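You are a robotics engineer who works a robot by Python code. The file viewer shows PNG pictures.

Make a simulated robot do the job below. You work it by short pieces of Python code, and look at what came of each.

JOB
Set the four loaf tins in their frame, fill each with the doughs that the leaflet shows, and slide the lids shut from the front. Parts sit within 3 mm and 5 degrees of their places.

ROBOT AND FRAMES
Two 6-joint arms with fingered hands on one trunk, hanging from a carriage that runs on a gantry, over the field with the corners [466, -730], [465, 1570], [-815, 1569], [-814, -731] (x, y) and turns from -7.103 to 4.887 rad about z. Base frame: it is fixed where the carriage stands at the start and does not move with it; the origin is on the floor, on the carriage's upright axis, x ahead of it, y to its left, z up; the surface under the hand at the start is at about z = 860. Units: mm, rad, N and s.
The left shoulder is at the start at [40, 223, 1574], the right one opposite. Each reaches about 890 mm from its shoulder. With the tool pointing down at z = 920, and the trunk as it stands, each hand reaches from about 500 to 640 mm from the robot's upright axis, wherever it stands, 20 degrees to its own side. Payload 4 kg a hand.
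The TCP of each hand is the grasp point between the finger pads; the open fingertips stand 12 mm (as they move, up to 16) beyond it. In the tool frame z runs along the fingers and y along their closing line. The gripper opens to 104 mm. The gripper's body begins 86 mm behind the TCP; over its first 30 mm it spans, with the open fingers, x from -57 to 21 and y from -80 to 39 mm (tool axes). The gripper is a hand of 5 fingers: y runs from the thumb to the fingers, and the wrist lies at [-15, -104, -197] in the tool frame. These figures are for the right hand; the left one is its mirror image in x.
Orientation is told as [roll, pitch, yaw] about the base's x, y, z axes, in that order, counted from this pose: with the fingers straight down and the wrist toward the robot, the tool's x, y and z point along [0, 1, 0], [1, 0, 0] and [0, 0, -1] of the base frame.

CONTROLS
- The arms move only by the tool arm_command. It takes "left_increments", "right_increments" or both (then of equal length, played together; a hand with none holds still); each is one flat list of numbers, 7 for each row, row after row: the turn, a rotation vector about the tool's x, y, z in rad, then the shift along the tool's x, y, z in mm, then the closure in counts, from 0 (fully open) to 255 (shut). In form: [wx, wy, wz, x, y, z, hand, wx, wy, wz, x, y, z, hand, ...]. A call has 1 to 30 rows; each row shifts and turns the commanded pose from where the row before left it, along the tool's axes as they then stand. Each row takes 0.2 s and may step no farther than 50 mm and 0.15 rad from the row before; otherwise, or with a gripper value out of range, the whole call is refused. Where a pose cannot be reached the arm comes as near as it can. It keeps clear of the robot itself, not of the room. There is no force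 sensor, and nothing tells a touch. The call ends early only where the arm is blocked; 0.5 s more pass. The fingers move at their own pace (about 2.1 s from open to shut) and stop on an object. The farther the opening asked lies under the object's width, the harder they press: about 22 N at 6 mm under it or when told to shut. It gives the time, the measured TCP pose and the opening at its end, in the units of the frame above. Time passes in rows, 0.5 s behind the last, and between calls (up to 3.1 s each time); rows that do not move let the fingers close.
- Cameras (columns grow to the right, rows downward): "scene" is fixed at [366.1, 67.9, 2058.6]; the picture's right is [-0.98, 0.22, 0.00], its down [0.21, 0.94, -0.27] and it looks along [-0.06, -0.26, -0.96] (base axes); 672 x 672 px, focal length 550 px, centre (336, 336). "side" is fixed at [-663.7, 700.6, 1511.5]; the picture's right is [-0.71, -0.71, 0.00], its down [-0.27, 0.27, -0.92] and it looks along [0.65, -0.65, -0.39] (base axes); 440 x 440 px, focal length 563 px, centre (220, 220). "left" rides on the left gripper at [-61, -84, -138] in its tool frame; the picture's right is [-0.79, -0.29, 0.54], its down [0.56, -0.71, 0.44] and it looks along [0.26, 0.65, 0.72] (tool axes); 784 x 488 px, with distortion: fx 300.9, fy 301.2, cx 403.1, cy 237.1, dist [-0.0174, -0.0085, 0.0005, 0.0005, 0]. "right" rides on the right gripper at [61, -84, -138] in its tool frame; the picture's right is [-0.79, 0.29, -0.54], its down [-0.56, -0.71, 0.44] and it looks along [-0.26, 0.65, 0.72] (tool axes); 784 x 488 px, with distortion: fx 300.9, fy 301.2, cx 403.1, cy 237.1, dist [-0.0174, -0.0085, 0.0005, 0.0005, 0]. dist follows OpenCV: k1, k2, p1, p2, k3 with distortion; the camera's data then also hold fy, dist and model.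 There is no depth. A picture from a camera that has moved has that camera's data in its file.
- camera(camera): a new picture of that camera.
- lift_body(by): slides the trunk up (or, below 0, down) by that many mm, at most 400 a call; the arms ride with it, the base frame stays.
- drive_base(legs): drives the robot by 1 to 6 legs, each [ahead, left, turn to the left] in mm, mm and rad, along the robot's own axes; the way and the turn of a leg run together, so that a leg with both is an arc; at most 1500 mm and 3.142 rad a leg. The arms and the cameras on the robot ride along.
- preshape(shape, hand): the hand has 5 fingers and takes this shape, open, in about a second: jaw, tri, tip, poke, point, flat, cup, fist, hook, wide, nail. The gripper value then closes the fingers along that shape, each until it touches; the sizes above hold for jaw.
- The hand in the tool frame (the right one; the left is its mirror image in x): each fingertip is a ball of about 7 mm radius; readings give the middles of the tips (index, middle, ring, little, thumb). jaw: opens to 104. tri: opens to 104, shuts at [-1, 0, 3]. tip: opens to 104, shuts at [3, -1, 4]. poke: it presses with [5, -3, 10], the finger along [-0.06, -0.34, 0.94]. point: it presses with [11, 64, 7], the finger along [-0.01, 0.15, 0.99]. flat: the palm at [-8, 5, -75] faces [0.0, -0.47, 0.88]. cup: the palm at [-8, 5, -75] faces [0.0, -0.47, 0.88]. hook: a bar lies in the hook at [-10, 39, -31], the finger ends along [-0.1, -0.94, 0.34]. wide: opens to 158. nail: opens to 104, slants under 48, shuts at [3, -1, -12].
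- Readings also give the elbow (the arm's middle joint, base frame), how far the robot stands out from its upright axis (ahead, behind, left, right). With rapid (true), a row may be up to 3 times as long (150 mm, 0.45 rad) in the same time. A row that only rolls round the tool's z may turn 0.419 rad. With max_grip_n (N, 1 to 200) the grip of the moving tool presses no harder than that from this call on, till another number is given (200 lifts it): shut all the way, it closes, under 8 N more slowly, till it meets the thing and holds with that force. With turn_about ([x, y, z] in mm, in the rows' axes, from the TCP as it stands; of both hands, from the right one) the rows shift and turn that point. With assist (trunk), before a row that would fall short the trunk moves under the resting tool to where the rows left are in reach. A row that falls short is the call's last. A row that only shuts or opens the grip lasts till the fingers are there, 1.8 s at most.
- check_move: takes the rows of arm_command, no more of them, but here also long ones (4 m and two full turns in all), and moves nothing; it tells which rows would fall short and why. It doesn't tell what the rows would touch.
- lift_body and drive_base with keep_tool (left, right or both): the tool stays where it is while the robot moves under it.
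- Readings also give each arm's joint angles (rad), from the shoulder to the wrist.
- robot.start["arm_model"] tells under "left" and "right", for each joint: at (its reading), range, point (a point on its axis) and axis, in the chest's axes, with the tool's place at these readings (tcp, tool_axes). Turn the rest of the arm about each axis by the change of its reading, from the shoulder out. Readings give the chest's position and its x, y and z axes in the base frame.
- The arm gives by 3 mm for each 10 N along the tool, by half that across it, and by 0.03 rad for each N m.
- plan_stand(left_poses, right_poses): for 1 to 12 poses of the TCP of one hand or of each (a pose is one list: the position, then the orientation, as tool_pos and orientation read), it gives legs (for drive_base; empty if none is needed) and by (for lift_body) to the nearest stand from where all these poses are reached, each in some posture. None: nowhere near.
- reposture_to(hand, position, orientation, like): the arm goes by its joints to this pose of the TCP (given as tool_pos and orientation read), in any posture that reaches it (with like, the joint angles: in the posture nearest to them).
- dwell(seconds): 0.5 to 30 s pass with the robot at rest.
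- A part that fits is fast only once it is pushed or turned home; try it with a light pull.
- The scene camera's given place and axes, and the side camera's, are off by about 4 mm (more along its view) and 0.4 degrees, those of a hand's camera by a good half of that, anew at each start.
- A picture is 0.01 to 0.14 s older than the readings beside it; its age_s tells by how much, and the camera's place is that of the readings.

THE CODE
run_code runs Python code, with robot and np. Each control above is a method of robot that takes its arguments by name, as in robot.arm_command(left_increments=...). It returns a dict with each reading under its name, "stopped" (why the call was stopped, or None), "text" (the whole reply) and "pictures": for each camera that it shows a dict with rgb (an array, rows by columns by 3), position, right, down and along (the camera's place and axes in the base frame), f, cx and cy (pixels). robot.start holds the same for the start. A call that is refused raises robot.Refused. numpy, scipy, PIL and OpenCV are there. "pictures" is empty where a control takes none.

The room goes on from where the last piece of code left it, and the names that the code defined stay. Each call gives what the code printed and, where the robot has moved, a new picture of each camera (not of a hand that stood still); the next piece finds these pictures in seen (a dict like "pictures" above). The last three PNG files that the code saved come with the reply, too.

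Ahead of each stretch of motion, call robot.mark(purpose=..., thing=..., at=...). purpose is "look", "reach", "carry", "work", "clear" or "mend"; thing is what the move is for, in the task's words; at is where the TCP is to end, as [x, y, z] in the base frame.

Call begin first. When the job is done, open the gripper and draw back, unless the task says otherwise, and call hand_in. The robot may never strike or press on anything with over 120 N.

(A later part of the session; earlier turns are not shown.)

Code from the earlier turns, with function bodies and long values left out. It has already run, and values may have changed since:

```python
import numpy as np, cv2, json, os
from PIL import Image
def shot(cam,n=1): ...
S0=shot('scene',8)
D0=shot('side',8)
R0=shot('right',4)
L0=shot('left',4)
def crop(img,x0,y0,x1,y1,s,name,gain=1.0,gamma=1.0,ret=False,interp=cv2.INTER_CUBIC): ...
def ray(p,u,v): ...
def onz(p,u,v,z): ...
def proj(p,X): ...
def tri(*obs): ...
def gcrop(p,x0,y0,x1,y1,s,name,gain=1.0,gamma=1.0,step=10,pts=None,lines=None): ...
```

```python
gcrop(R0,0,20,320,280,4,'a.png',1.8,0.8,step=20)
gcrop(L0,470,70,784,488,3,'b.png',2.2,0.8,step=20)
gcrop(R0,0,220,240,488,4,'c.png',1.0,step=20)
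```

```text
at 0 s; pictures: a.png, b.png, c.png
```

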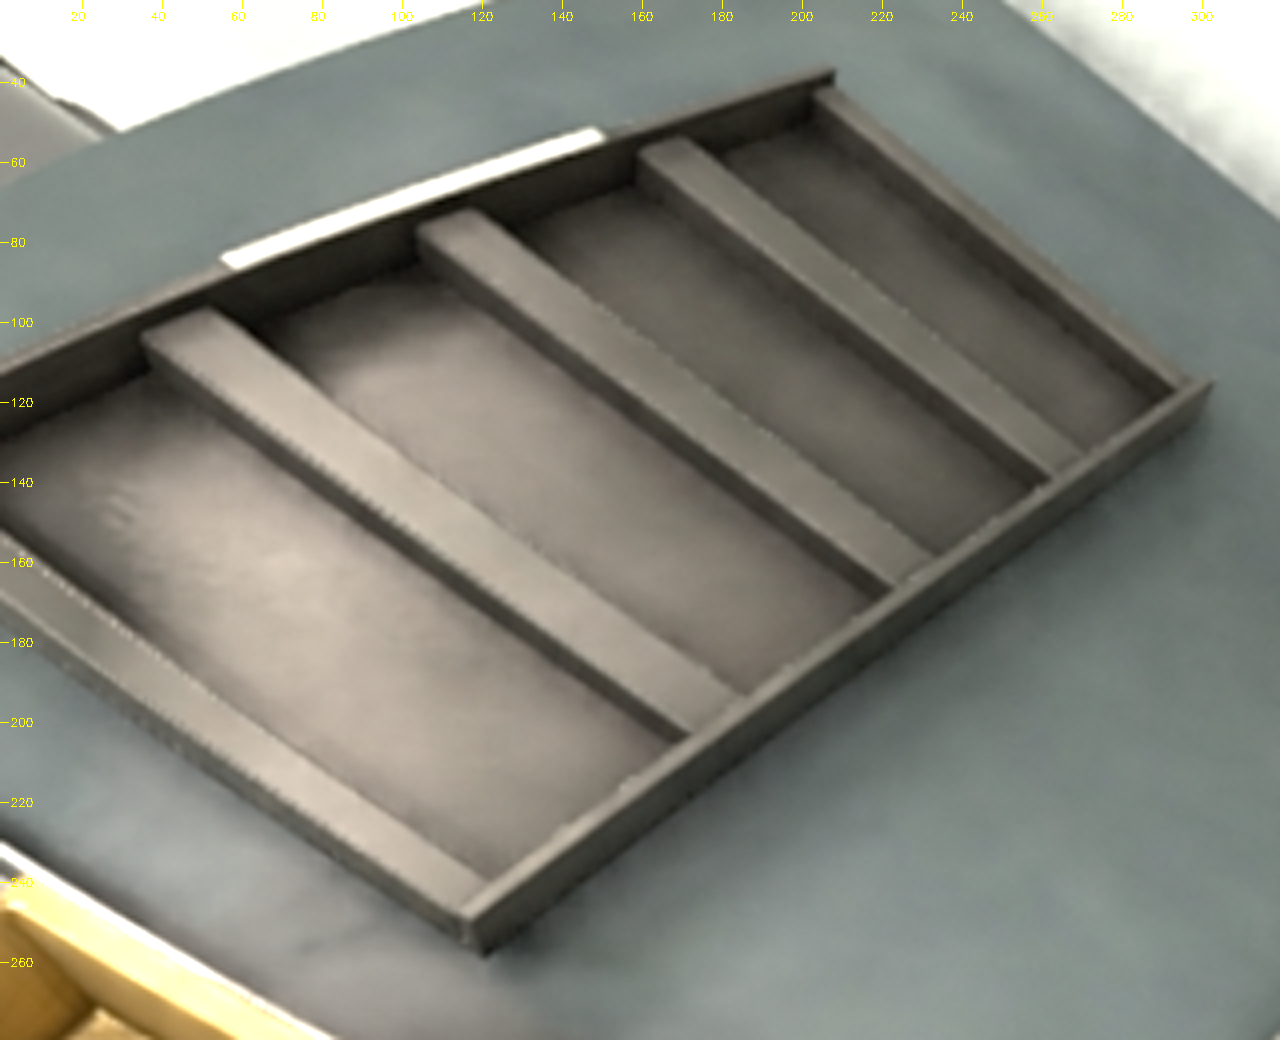

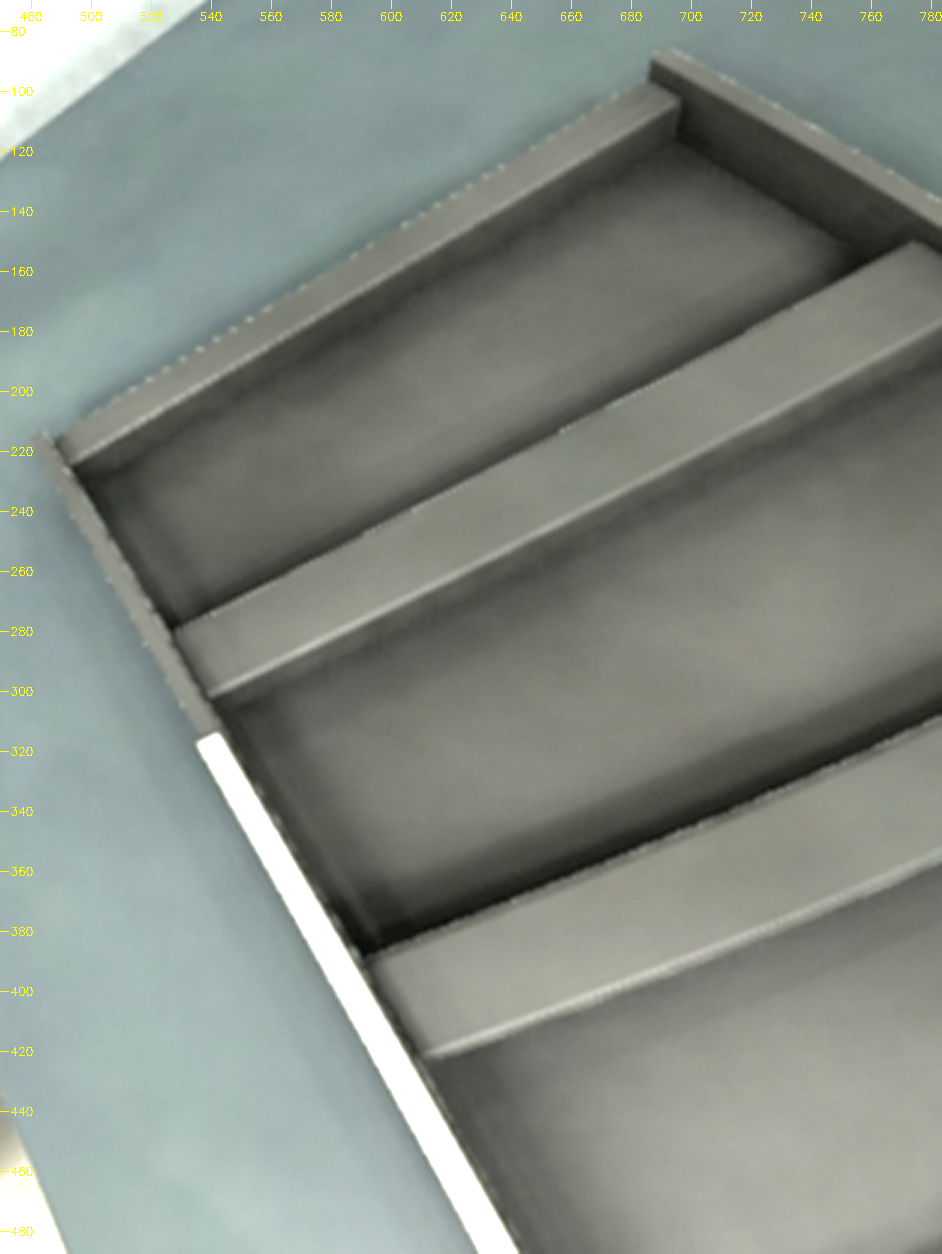

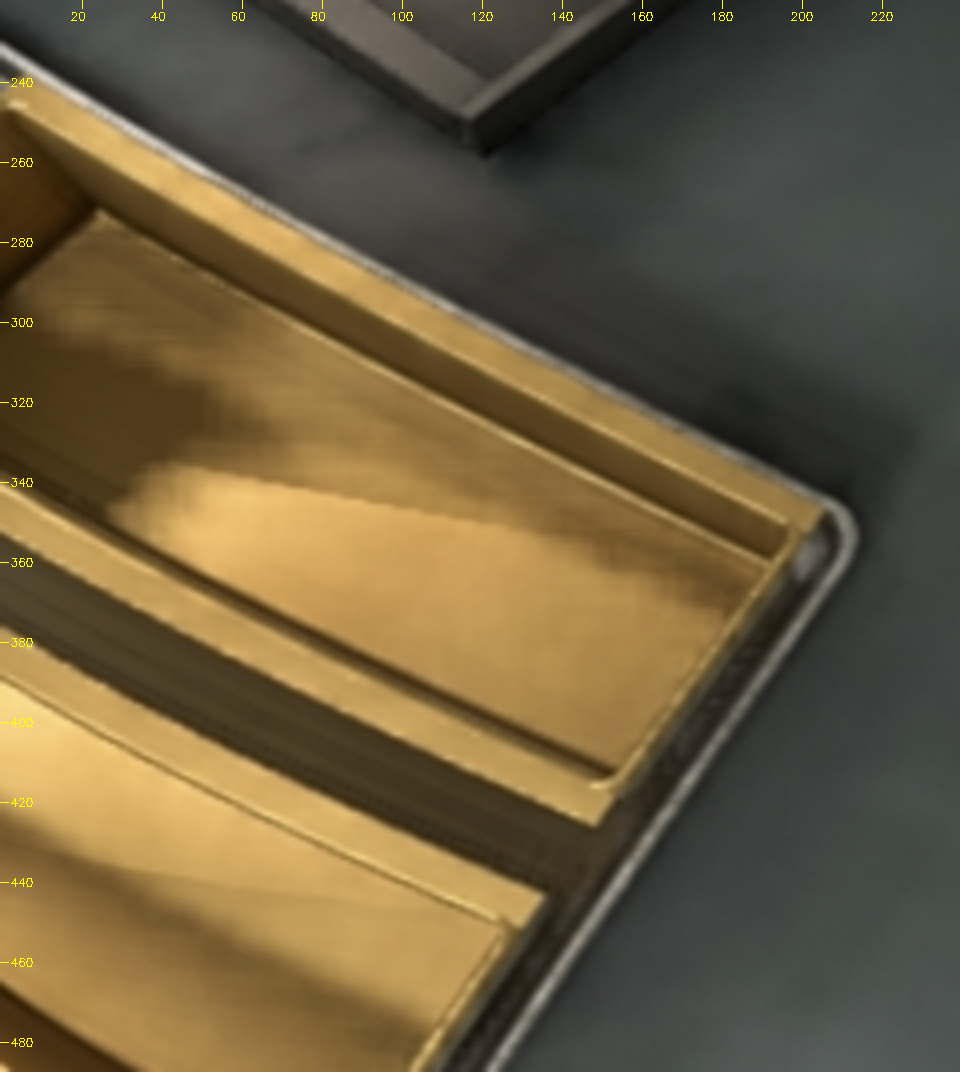

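```python
def C(p,x0,y0,s): return lambda X,Y:(p,x0+(X+.5)/s-.5,y0+(Y+.5)/s-.5)
sf=C(S0,150,320,8); df=C(D0,75,190,10); rf=C(R0,0,20,4); lf=C(L0,470,70,3)
print('frame back-left top outer',tri(sf(60,261),df(622,82),rf(1214,383),lf(668,47)))
print('  hands only',tri(rf(1214,383),lf(668,47)),'scene+side',tri(sf(60,261),df(622,82)))
print('frame front-left top outer',tri(sf(105,934),df(92,233),rf(832,67),lf(30,437)))
print('  hands only',tri(rf(832,67),lf(30,437)),tri(sf(105,934),df(92,233)))
print('frame back-right top',tri(sf(1228,80),rf(472,922)))
print('frame front-right top',tri(sf(1324,741),df(733,612)))
print('div1 back right',tri(sf(403,231),df(775,182),rf(1054,482)))
print('div1 front left',tri(rf(684,138),lf(174,628)))
print('div1 front right',tri(rf(637,152),lf(208,695)))
print('div2 front left',tri(rf(470,207),lf(366,957)))
print('div2 front right',tri(rf(417,226),lf(425,1057)))
st=C(S0,300,230,8); dt=C(D0,195,200,9); rt=C(R0,0,220,4)
for n,a,b in [('t1 BL',(82,313),(456,100)),('t1 BR',(313,262),(620,157)),('t1 FL',(218,905),(55,256)),('t1 FR',(457,852),(215,325)),
 ('t2 BL',(354,256),(645,169)),('t2 BR',(584,205),(818,230)),('t2 FL',(498,842),(250,339)),('t2 FR',(738,788),(418,407)),
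 ('t3 BL',(625,197),(852,243)),('t3 BR',(855,147),(1034,307)),('t3 FL',(779,780),(456,427)),('t3 FR',(1019,724),(636,498)),
 ('t4 BL',(894,138),(1070,319)),('t4 BR',(1124,88),(1268,391)),('t4 FL',(1057,721),(673,517)),('t4 FR',(1296,665),(880,603)),('t4 FR bottom',(1235,722),(850,783))]:
    print(n,tri(st(*a),dt(*b)))
print('t1 BL',tri(st(82,313),rt(826,510)),'t1 BR',tri(st(313,262),rt(596,827)),'t2 BL',tri(st(354,256),rt(549,895)))
sl=C(S0,315,315,7); dl=C(D0,130,245,9)
for n,a,b in [('l4 BR',(1020,84),(1415,378)),('l4 FR',(1190,615),(935,648)),('l4 BL',(810,130),(1185,275)),('l3 BL',(572,186),(965,177)),('k4 top c',(1062,565),(888,488)),('k3',(816,623),(659,377)),('k2',(569,680),(446,267)),('k1',(319,739),(252,168))]:
    print(n,tri(sl(*a),dl(*b)))
gcrop(S0,410,205,560,405,5,'a.png',1.0)
gcrop(D0,245,235,400,355,8,'b.png',1.0)
```

```text
frame back-left top outer (array([ 686.6, -292.5,  891.4]), [4.8, 5.0, 0.4, 0.5])
  hands only (array([ 686.7, -292.6,  891.4]), [0.4, 0.4]) scene+side (array([ 686.5, -292.2,  891.5]), [4.9, 4.9])
frame front-left top outer (array([ 700.9, -108.8,  889. ]), [6.0, 5.0, 1.4, 1.5])
  hands only (array([ 702.8, -107.9,  887.6]), [1.2, 1.2]) (array([ 700.8, -109.4,  888.5]), [5.5, 5.5])
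frame back-right top (array([ 363. , -274. ,  900.1]), [0.3, 0.3])
frame front-right top (array([377.7, -90.2, 882.4]), [4.2, 4.2])
div1 back right (array([ 594.9, -280.4,  886.8]), [5.7, 5.7, 0.7])
div1 front left (array([ 626.1, -110.4,  886.1]), [0.5, 0.5])
div1 front right (array([ 607.4, -108.1,  885.8]), [0.8, 0.8])
div2 front left (array([ 545.4, -105.1,  888.2]), [0.8, 0.8])
div2 front right (array([ 527.2, -104.3,  889.1]), [1.2, 1.2])
t1 BL (array([ 322.5, -397.3,  922. ]), [5.0, 5.0])
t1 BR (array([ 256.5, -398.6,  921.5]), [4.6, 4.6])
t1 FL (array([ 322. , -223.9,  922. ]), [4.5, 4.5])
t1 FR (array([ 256.5, -224.3,  921. ]), [4.7, 4.7])
t2 BL (array([ 245.2, -397.6,  921.3]), [5.0, 5.0])
t2 BR (array([ 179.2, -398.6,  921.1]), [4.9, 4.9])
t2 FL (array([ 244.6, -225.4,  919.9]), [4.0, 4.0])
t2 FR (array([ 178.9, -224.9,  921.3]), [4.7, 4.7])
t3 BL (array([ 167.1, -399. ,  920.3]), [4.6, 4.6])
t3 BR (array([ 101. , -399. ,  920.9]), [4.9, 4.9])
t3 FL (array([ 166.6, -225.9,  918.8]), [4.0, 4.0])
t3 FR (array([ 100.8, -225.4,  921. ]), [5.1, 5.1])
t4 BL (array([  89.3, -399.7,  920.5]), [4.6, 4.6])
t4 BR (array([  22.6, -400.1,  920.2]), [4.9, 4.9])
t4 FL (array([  89.3, -225.4,  919.1]), [4.0, 4.0])
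t4 FR (array([  21.8, -226.5,  918.4]), [4.1, 4.1])
t4 FR bottom (array([  27.6, -227.4,  864.2]), [5.1, 5.1])
t1 BL (array([ 319.7, -393.6,  940.8]), [0.5, 0.5]) t1 BR (array([ 256.6, -393.5,  943.5]), [1.0, 1.0]) t2 BL (array([ 245.2, -393.7,  941.2]), [1.1, 1.1])
l4 BR (array([  20.2, -207.3,  874.7]), [3.9, 3.9])
l4 FR (array([ 17.8, -30.4, 875.9]), [5.2, 5.2])
l4 BL (array([  92.2, -204.6,  878.6]), [6.2, 6.2])
l3 BL (array([ 170.4, -203.4,  879.1]), [6.0, 6.0])
k4 top c (array([ 55.8, -52.8, 892.7]), [4.4, 4.4])
k3 (array([133.5, -52.1, 891.8]), [4.6, 4.6])
k2 (array([211.3, -51.4, 893.2]), [5.0, 5.0])
k1 (array([288.9, -50.8, 893.5]), [4.9, 4.9])
at 0 s; pictures: a.png, b.png
```

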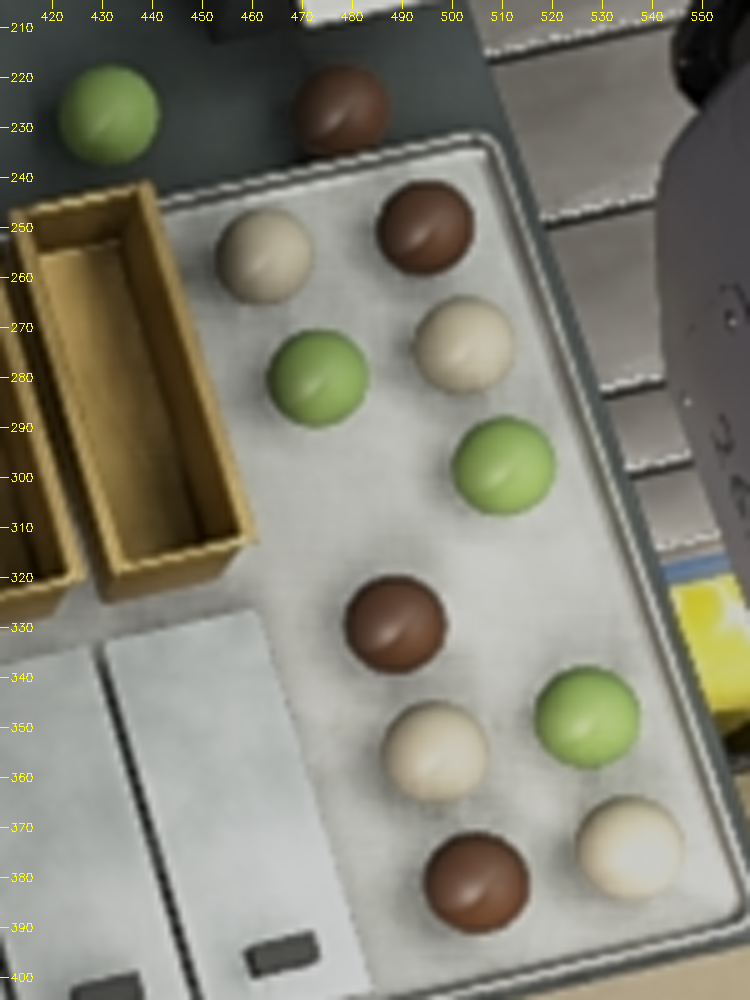

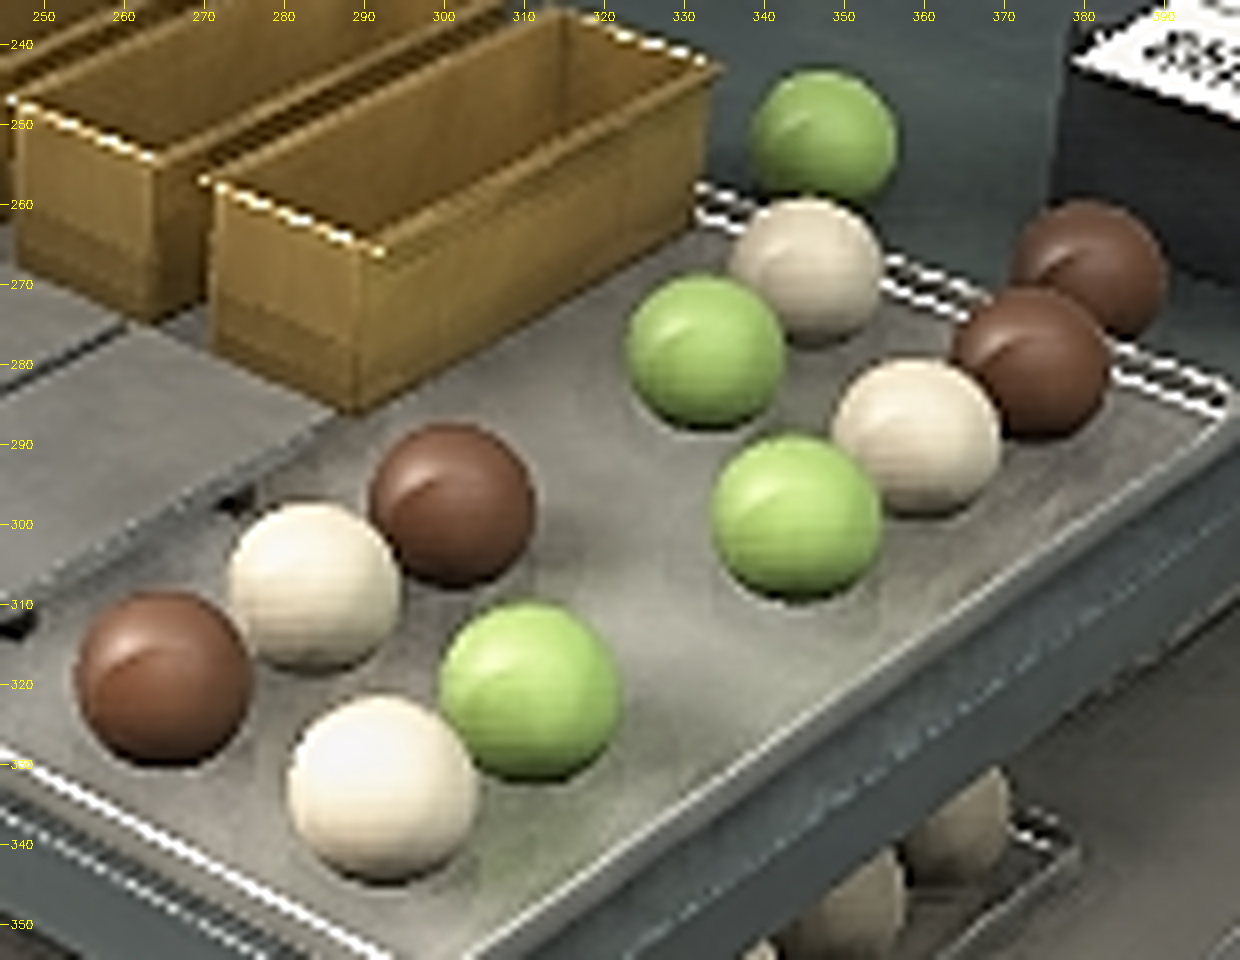

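```python
from scipy.spatial.transform import Rotation as Rot
R0t=np.array([[0,1,0],[1,0,0],[0,0,-1.]]).T
def ori2R(o): return Rot.from_euler('xyz',o).as_matrix()@R0t
def R2ori(R): return Rot.from_matrix(R@R0t.T).as_euler('xyz')
def tips(r,h): return np.array(r[h+'_tool_pos'])+np.array(r[h+'_fingertips'])@ori2R(r[h+'_orientation']).T
st0=robot.start
T=np.vstack([tips(st0,'left'),tips(st0,'right')]); print(T)
gcrop(D0,40,110,130,215,10,'a.png',1.3,pts=T)
gcrop(S0,225,130,345,225,10,'b.png',1.8,pts=T)
gcrop(D0,205,270,295,325,15,'c.png',1.2)
for uv in [(102,499),(57,116),(565,390),(445,45),(85,271),(266,266)]: print(onz(S0,*uv,860))
print(tri((S0,34,149),(D0,200.5,101)),tri((S0,249.5,142),(D0,276,124)),tri((S0,85,271.5),(D0,166,177.5)),tri((S0,266,266),(D0,234.5,214)))
```

```text
[[ 668.1  -62.7  977.7]
 [ 669.   -41.   977.2]
 [ 669.   -19.5  981. ]
 [ 665.1    4.3  998.3]
 [ 550.6  -51.   979.5]
 [ 411.3 -457.1 1109.5]
 [ 412.3 -478.3 1108.1]
 [ 412.  -499.4 1112.1]
 [ 408.7 -523.3 1130.3]
 [ 293.1 -468.  1110.5]]
[847.7 -18.  860. ]
[ 856.1 -975.9  860. ]
[-170.9  -23.2  860. ]
[-164.2 -969.4  860. ]
[ 830.  -537.4  860. ]
[ 415.4 -456.5  860. ]
(array([ 798.7, -674.9, 1126.9]), [3.6, 3.6]) (array([ 389.5, -599.4, 1124.7]), [3.9, 3.9]) (array([ 828.6, -528.5,  868.8]), [3.7, 3.7]) (array([ 416.7, -450.4,  868.5]), [2.8, 2.8])
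at 0 s; pictures: a.png, b.png, c.png
```

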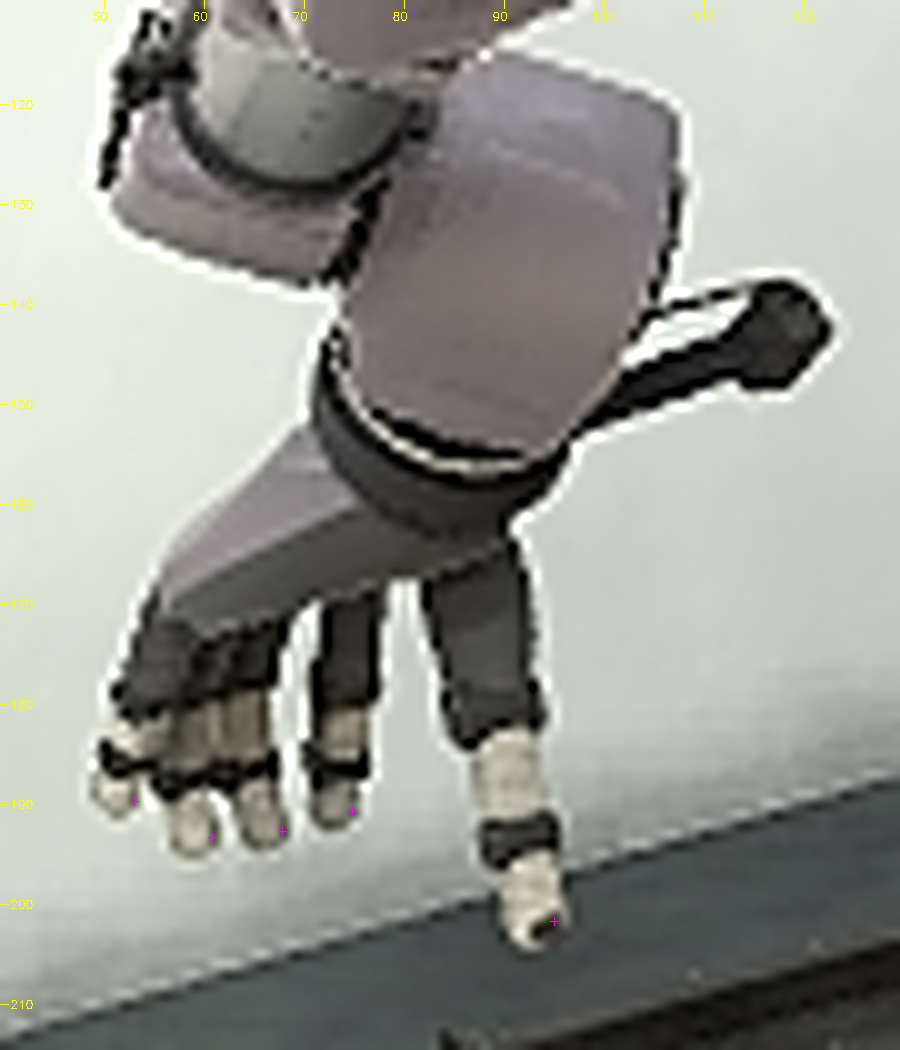

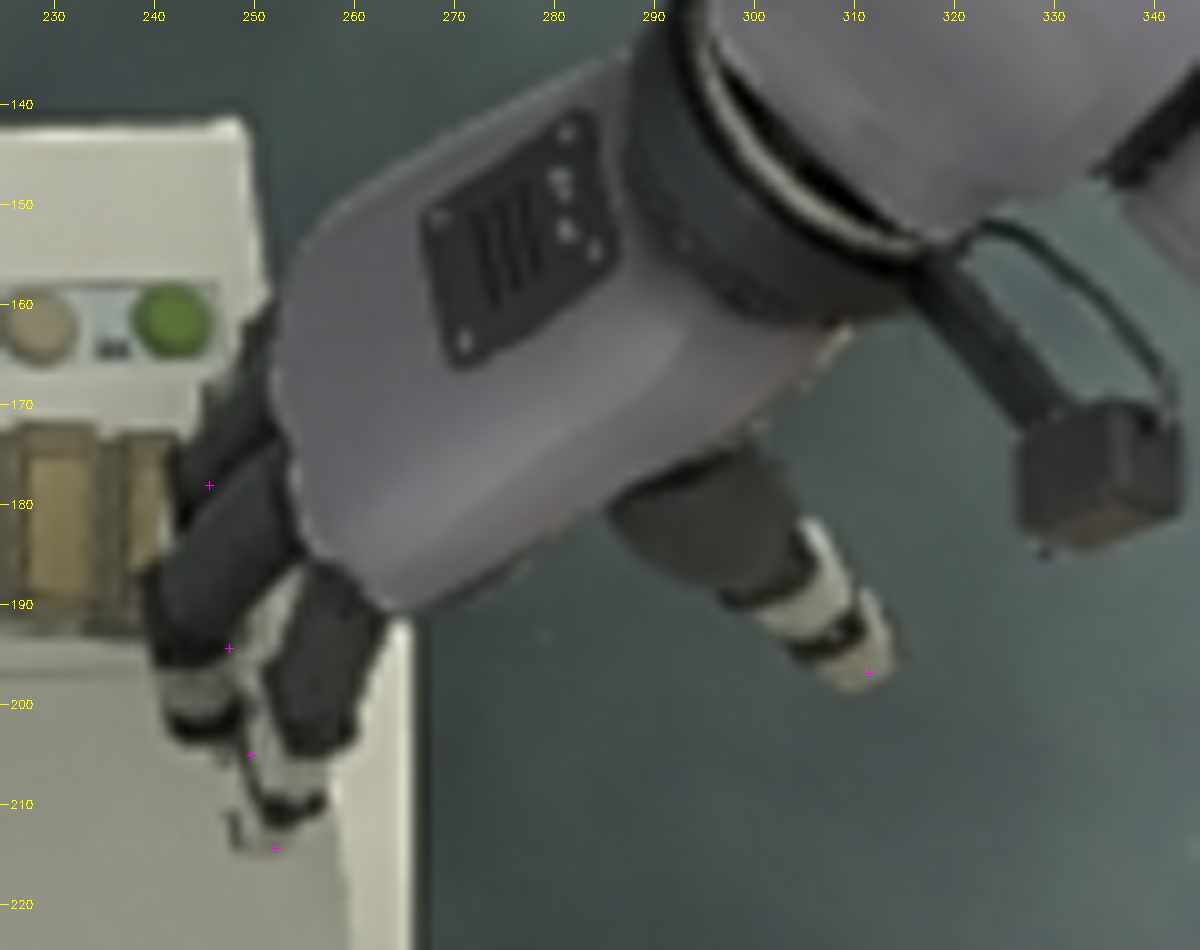

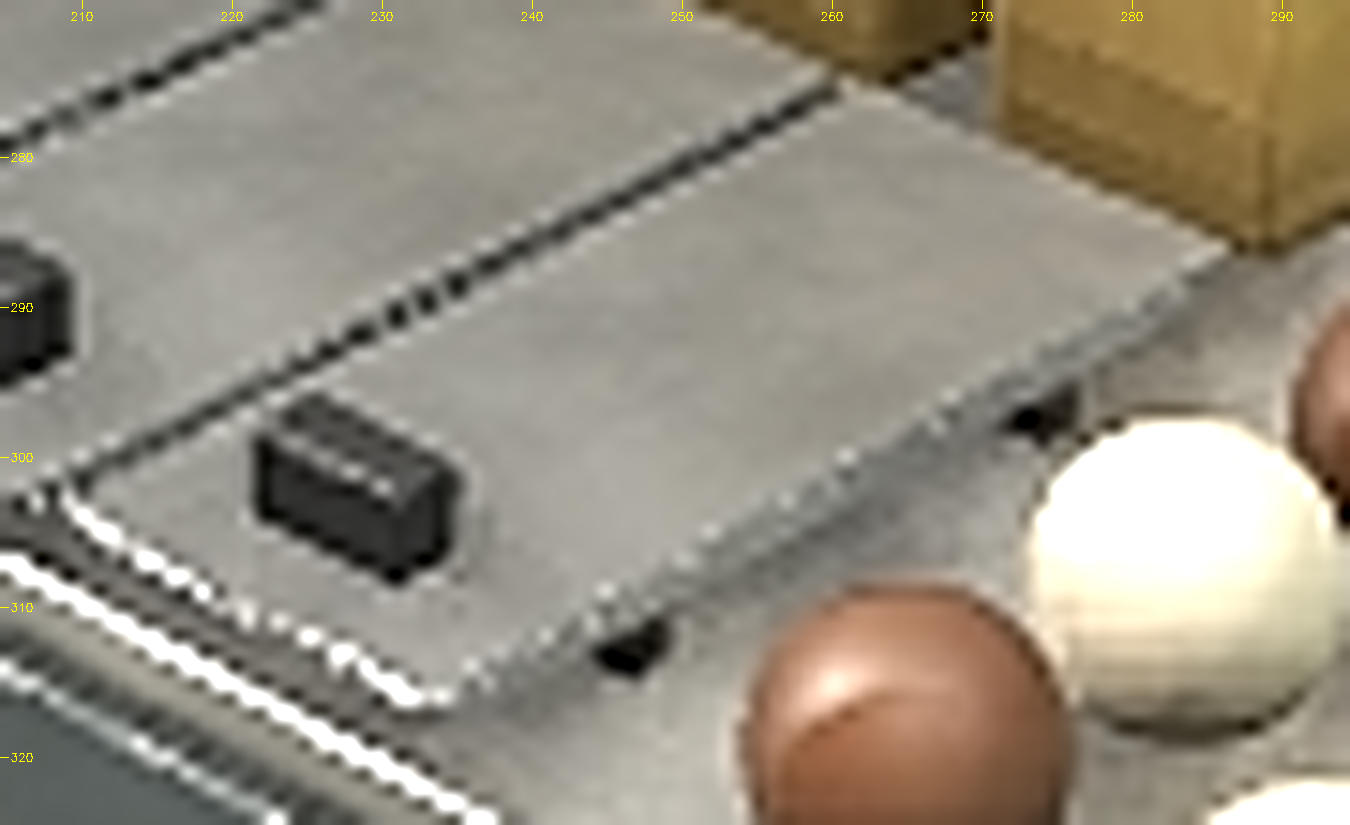

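```python
from scipy.optimize import least_squares
from scipy.ndimage import map_coordinates, gaussian_filter
for p,n in [(S0,'scene'),(D0,'side'),(R0,'right'),(L0,'left')]: p['cam']=n
CAL={c:np.zeros(6) for c in ['scene','side','left','right']}
def cor(p,cal=None):
    c=(cal or CAL)[p['cam']]
    M=np.stack([p['right'],p['down'],p['along']],1).astype(float)
    U,_,Vt=np.linalg.svd(M); M=U@Vt
    q=dict(p); q['position']=np.array(p['position'])+M@c[3:]
    M=M@Rot.from_rotvec(c[:3]/1000).as_matrix()
    q['right'],q['down'],q['along']=M.T
    return q
def circfit(p,u,v,r,w=2.5):
    img=p['rgb'].astype(float)
    for it in range(3):
        pts=[]
        for a in np.linspace(0,2*np.pi,48,endpoint=False):
            t=np.arange(r-w,r+w+.01,0.1)
            pr=np.stack([map_coordinates(img[...,c],[v+t*np.sin(a),u+t*np.cos(a)],order=3,prefilter=False) for c in range(3)],1)
            g=np.linalg.norm(np.gradient(pr,axis=0),axis=1); i=g.argmax()
            if 0<i<len(t)-1: pts.append((u+t[i]*np.cos(a),v+t[i]*np.sin(a)))
        pts=np.array(pts)
        s=least_squares(lambda x:np.hypot(pts[:,0]-x[0],pts[:,1]-x[1])-x[2],[u,v,r],loss='cauchy',f_scale=0.3); u,v,r=s.x; w=1.5
    return u,v,r
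sb=C(S0,410,205,5); db=C(D0,245,235,8)
BL={'G0':((109,115),(824,141)),'B0':((341,112),(1090,273)),'W1':((264,256),(808,271)),'B1':((425,227),(1032,362)),'G1':((317,377),(706,352)),'W2':((464,345),(917,437)),
'G2':((504,465),(797,519)),'B2':((395,624),(452,505)),'G3':((587,717),(530,691)),'W3':((436,751),(314,587)),'B3':((476,882),(164,678)),'W4':((630,847),(383,790))}
OBS=[]
def add(name,*obs,s=0.5):
    for p,u,v in obs: OBS.append((name,p,u,v,s))
for k,(a,b) in BL.items():
    a=circfit(S0,*sb(*a)[1:],10); b=circfit(D0,*db(*b)[1:],10)
    add(k,(S0,a[0],a[1]),(D0,b[0],b[1]),s=0.25)
    X,e=tri((S0,a[0],a[1]),(D0,b[0],b[1]))
    print(k,X,e,'diam',round(2*a[2]*((X-S0['position'])@S0['along'])/S0['f'],1),round(2*b[2]*((X-D0['position'])@D0['along'])/D0['f'],1))
add('fBL',sf(60,261),df(622,82),rf(1214,383),lf(668,47),s=.7)
add('fFL',sf(105,934),df(92,233),rf(832,67),lf(30,437),s=.7)
add('fBR',sf(1228,80),rf(472,922),s=.9)
add('d1FL',rf(684,138),lf(174,628),s=1);add('d1FR',rf(637,152),lf(208,695),s=1);add('d2FL',rf(470,207),lf(366,957),s=1);add('d2FR',rf(417,226),lf(425,1057),s=1)
TP=[('t1 BL',(82,313),(456,100)),('t1 BR',(313,262),(620,157)),('t1 FL',(218,905),(55,256)),('t1 FR',(457,852),(215,325)),
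 ('t2 BL',(354,256),(645,169)),('t2 BR',(584,205),(818,230)),('t2 FL',(498,842),(250,339)),('t2 FR',(738,788),(418,407)),
 ('t3 BL',(625,197),(852,243)),('t3 BR',(855,147),(1034,307)),('t3 FL',(779,780),(456,427)),('t3 FR',(1019,724),(636,498)),
 ('t4 BL',(894,138),(1070,319)),('t4 BR',(1124,88),(1268,391)),('t4 FL',(1057,721),(673,517)),('t4 FR',(1296,665),(880,603)),('t4 FRb',(1235,722),(850,783))]
for n,a,b in TP: add(n,st(*a),dt(*b))
add('t1 BL',rt(826,510));add('t1 BR',rt(596,827));add('t2 BL',rt(549,895))
for n,a,b in [('l4 BR',(1020,84),(1415,378)),('l4 FR',(1190,615),(935,648)),('k4',(1062,565),(888,488)),('k3',(816,623),(659,377)),('k2',(569,680),(446,267)),('k1',(319,739),(252,168))]: add(n,sl(*a),dl(*b),s=.7)
add('lfTL',(S0,34,149),(D0,200.5,101),s=1);add('lfTR',(S0,249.5,142),(D0,276,124),s=1);add('lfBL',(S0,85,271.5),(D0,166,177.5),s=1);add('lfBR',(S0,266,266),(D0,234.5,214),(R0,298,305),s=1)
FIX={}
dh=C(D0,40,110,10); sh=C(S0,225,130,10)
for i,uv in enumerate([(333,805),(262,827),(192,835),(117,794),(533,922)]): FIX['lt%d'%i]=T[i]; add('lt%d'%i,dh(*uv),s=.5)
FIX['rt4']=T[9]; add('rt4',sh(855,660),s=.7)
FIX['rt0']=T[5]; add('rt0',sh(262,828),s=1)
def BA(OBS,FIX,extra=None):
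    names=sorted({o[0] for o in OBS if o[0] not in FIX}); cams=list(CAL)
    X0=[tri(*[(cor(o[1]),o[2],o[3]) for o in OBS if o[0]==n])[0] for n in names]
    views={id(o[1]):o[1] for o in OBS}
    def unpack(x): return {c:x[6*i:6*i+6] for i,c in enumerate(cams)},{**FIX,**{n:x[24+3*i:27+3*i] for i,n in enumerate(names)}}
    def f(x):
        cal,X=unpack(x); V={k:cor(p,cal) for k,p in views.items()}; r=[]
        for n,p,u,v,s in OBS: r+=list((proj(V[id(p)],X[n])[0]-[u,v])/s)
        for c in cams: r+=list(cal[c]/(np.array([4.5,4.5,4.5,3,3,5]) if c in('scene','side') else np.array([2.5,2.5,2.5,1.6,1.6,2.5])))
        if extra: r+=list(extra(X))
        return np.array(r)
    s=least_squares(f,np.concatenate([CAL[c] for c in cams]+X0),loss='soft_l1',f_scale=1.5)
    return unpack(s.x),s
def extra(X):
    z=np.array([X[n][2] for n,_,_ in TP[:16]]); zb=np.array([X[k][2] for k in BL if k[1]!='0']); zf=np.array([X[k][2] for k in ['fBL','fFL','fBR']])
    return np.r_[(z-z.mean())/.3,(zb-zb.mean())/.3,(zf-zf.mean())/.3]
(cal,X),s=BA(OBS,FIX,extra)
print(cal,np.sqrt(np.mean(s.fun**2)))
for k,v in X.items(): print(k,v)
CAL=cal
```

```text
G0 [  20.  -455.3  876.2] [4.4, 4.4] diam 45.8 45.6
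B0 [ -87.6 -433.6  874.6] [4.4, 4.4] diam 45.9 47.8
W1 [ -30.4 -368.8  879.3] [4.6, 4.6] diam 47.0 46.3
B1 [-107.5 -366.8  878.5] [4.1, 4.1] diam 45.5 46.2
G1 [ -37.4 -305.8  878.7] [4.5, 4.5] diam 46.1 45.8
W2 [-106.4 -307.3  877.4] [3.8, 3.8] diam 44.9 46.7
G2 [-107.6 -246.3  878.1] [4.6, 4.6] diam 46.7 46.2
B2 [ -37.6 -185.5  878.6] [4.7, 4.7] diam 45.2 46.1
G3 [-108.2 -125.9  877.9] [4.5, 4.5] diam 46.9 46.6
W3 [ -37.7 -126.4  878. ] [5.5, 5.5] diam 44.1 46.4
B3 [-38.  -65.3 878.1] [5.0, 5.0] diam 45.5 45.9
W4 [-108.7  -65.9  878.3] [5.8, 5.8] diam 44.7 46.3
{'scene': array([-4.7,  0.7,  3.6,  0.8,  0.7, -5. ]), 'side': array([-1.1,  2.6, -2. ,  0.7, -1.9,  1.3]), 'left': array([-0.2,  0.2,  1.4,  1.3,  0.7,  1.5]), 'right': array([ 0.3, -0.8, -2. ,  1. ,  2.4, -2.5])} 0.4394655447782251
lt0 [668.1 -62.7 977.7]
lt1 [669.  -41.  977.2]
lt2 [669.  -19.5 981. ]
lt3 [665.1   4.3 998.3]
lt4 [550.6 -51.  979.5]
rt4 [ 293.1 -468.  1110.5]
rt0 [ 411.3 -457.1 1109.5]
B0 [ -91.3 -427.5  877.5]
B1 [-111.1 -360.9  881.3]
B2 [ -40.9 -180.3  881.3]
B3 [-41.1 -60.3 881.2]
G0 [  16.1 -450.   878.4]
G1 [ -41.  -300.4  881.3]
G2 [-111.  -240.5  881.3]
G3 [-111.3 -120.4  881.3]
W1 [ -34.1 -363.5  881.3]
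W2 [-109.8 -301.   881.1]
W3 [ -40.9 -121.2  881.2]
W4 [-111.7  -60.5  881.3]
d1FL [ 624.8 -110.2  885.4]
d1FR [ 606.2 -107.8  884.8]
d2FL [ 544.6 -104.6  886.5]
d2FR [ 526.3 -103.7  886.9]
fBL [ 686.5 -292.9  889.1]
fBR [ 363.  -270.9  889. ]
fFL [ 699.3 -108.2  888.9]
k1 [286.4 -47.9 894.6]
k2 [208.5 -48.  894.6]
k3 [130.6 -48.3 893.7]
k4 [ 52.8 -48.5 895. ]
l4 BR [  16.9 -202.5  877.1]
l4 FR [ 14.8 -25.9 878.6]
lfBL [ 827.2 -528.5  867. ]
lfBR [ 414.6 -450.1  867.1]
lfTL [ 797.  -676.4 1125.1]
lfTR [ 385.9 -597.9 1124.4]
t1 BL [ 319.  -394.2  922. ]
t1 BR [ 253.3 -394.4  922. ]
t1 FL [ 319.2 -221.3  922. ]
t1 FR [ 253.4 -221.1  922. ]
t2 BL [ 241.3 -394.5  922. ]
t2 BR [ 175.4 -394.9  922. ]
t2 FL [ 241.4 -221.7  921.9]
t2 FR [ 175.6 -221.5  922. ]
t3 BL [ 163.3 -394.9  922. ]
t3 BR [  97.2 -394.9  922. ]
t3 FL [ 163.3 -221.5  921.9]
t3 FR [  97.4 -221.5  922. ]
t4 BL [  85.6 -395.3  922. ]
t4 BR [  18.8 -395.2  922. ]
t4 FL [  85.9 -220.7  921.9]
t4 FR [  18.3 -221.3  921.9]
t4 FRb [  24.2 -222.5  866.6]
at 0 s; pictures: none, as the robot has not moved
```

```python
def Rz(a): return Rot.from_rotvec([0,0,a]).as_matrix()
FR=dict(cx=531.,cy=-190.,yaw=-0.068,L=324.,W=185.,zt=889.,zd=885.,zb=862.,zf=867.,t=5.,slot=59.,pitch=79.)
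def frame_lines(F):
    L,W,zt,zd,zb,zf,t,s,p=[F[k] for k in ['L','W','zt','zd','zb','zf','t','slot','pitch']]
    E={}
    for n,sy in(('F',1),('B',-1)):
        E['ro'+n]=([-L/2,sy*W/2,zt],[L/2,sy*W/2,zt]); E['ri'+n]=([-L/2,sy*(W/2-t),zt],[L/2,sy*(W/2-t),zt]); E['rb'+n]=([-L/2,sy*W/2,zb],[L/2,sy*W/2,zb])
        for i in range(4):
            c=(1.5-i)*p; E['fl%s%d'%(n,i)]=([c-s/2,sy*(W/2-t),zf],[c+s/2,sy*(W/2-t),zf])
    for n,sx in(('L',1),('R',-1)):
        E['eo'+n]=([sx*L/2,-W/2+t,zd],[sx*L/2,W/2-t,zd]); E['eb'+n]=([sx*L/2,-W/2,zb],[sx*L/2,W/2,zb])
        for i in range(4):
            c=(1.5-i)*p+sx*s/2; E['s%s%d'%(n,i)]=([c,-W/2+t,zd],[c,W/2-t,zd]); E['sf%s%d'%(n,i)]=([c,-W/2+t,zf],[c,W/2-t,zf])
    R=Rz(F['yaw']); o=np.array([F['cx'],F['cy'],0])
    return {k:(o+R@np.array(a),o+R@np.array(b)) for k,(a,b) in E.items()}
E=frame_lines(FR)
gcrop(cor(R0),0,20,320,280,4,'a.png',1.8,0.8,step=20,lines=E.values())
gcrop(cor(L0),470,70,784,488,3,'b.png',2.2,0.8,step=20,lines=E.values())
gcrop(cor(D0),75,190,215,265,10,'c.png',2.0,0.8,lines=E.values())
```

```text
at 0 s; pictures: a.png, b.png, c.png
```

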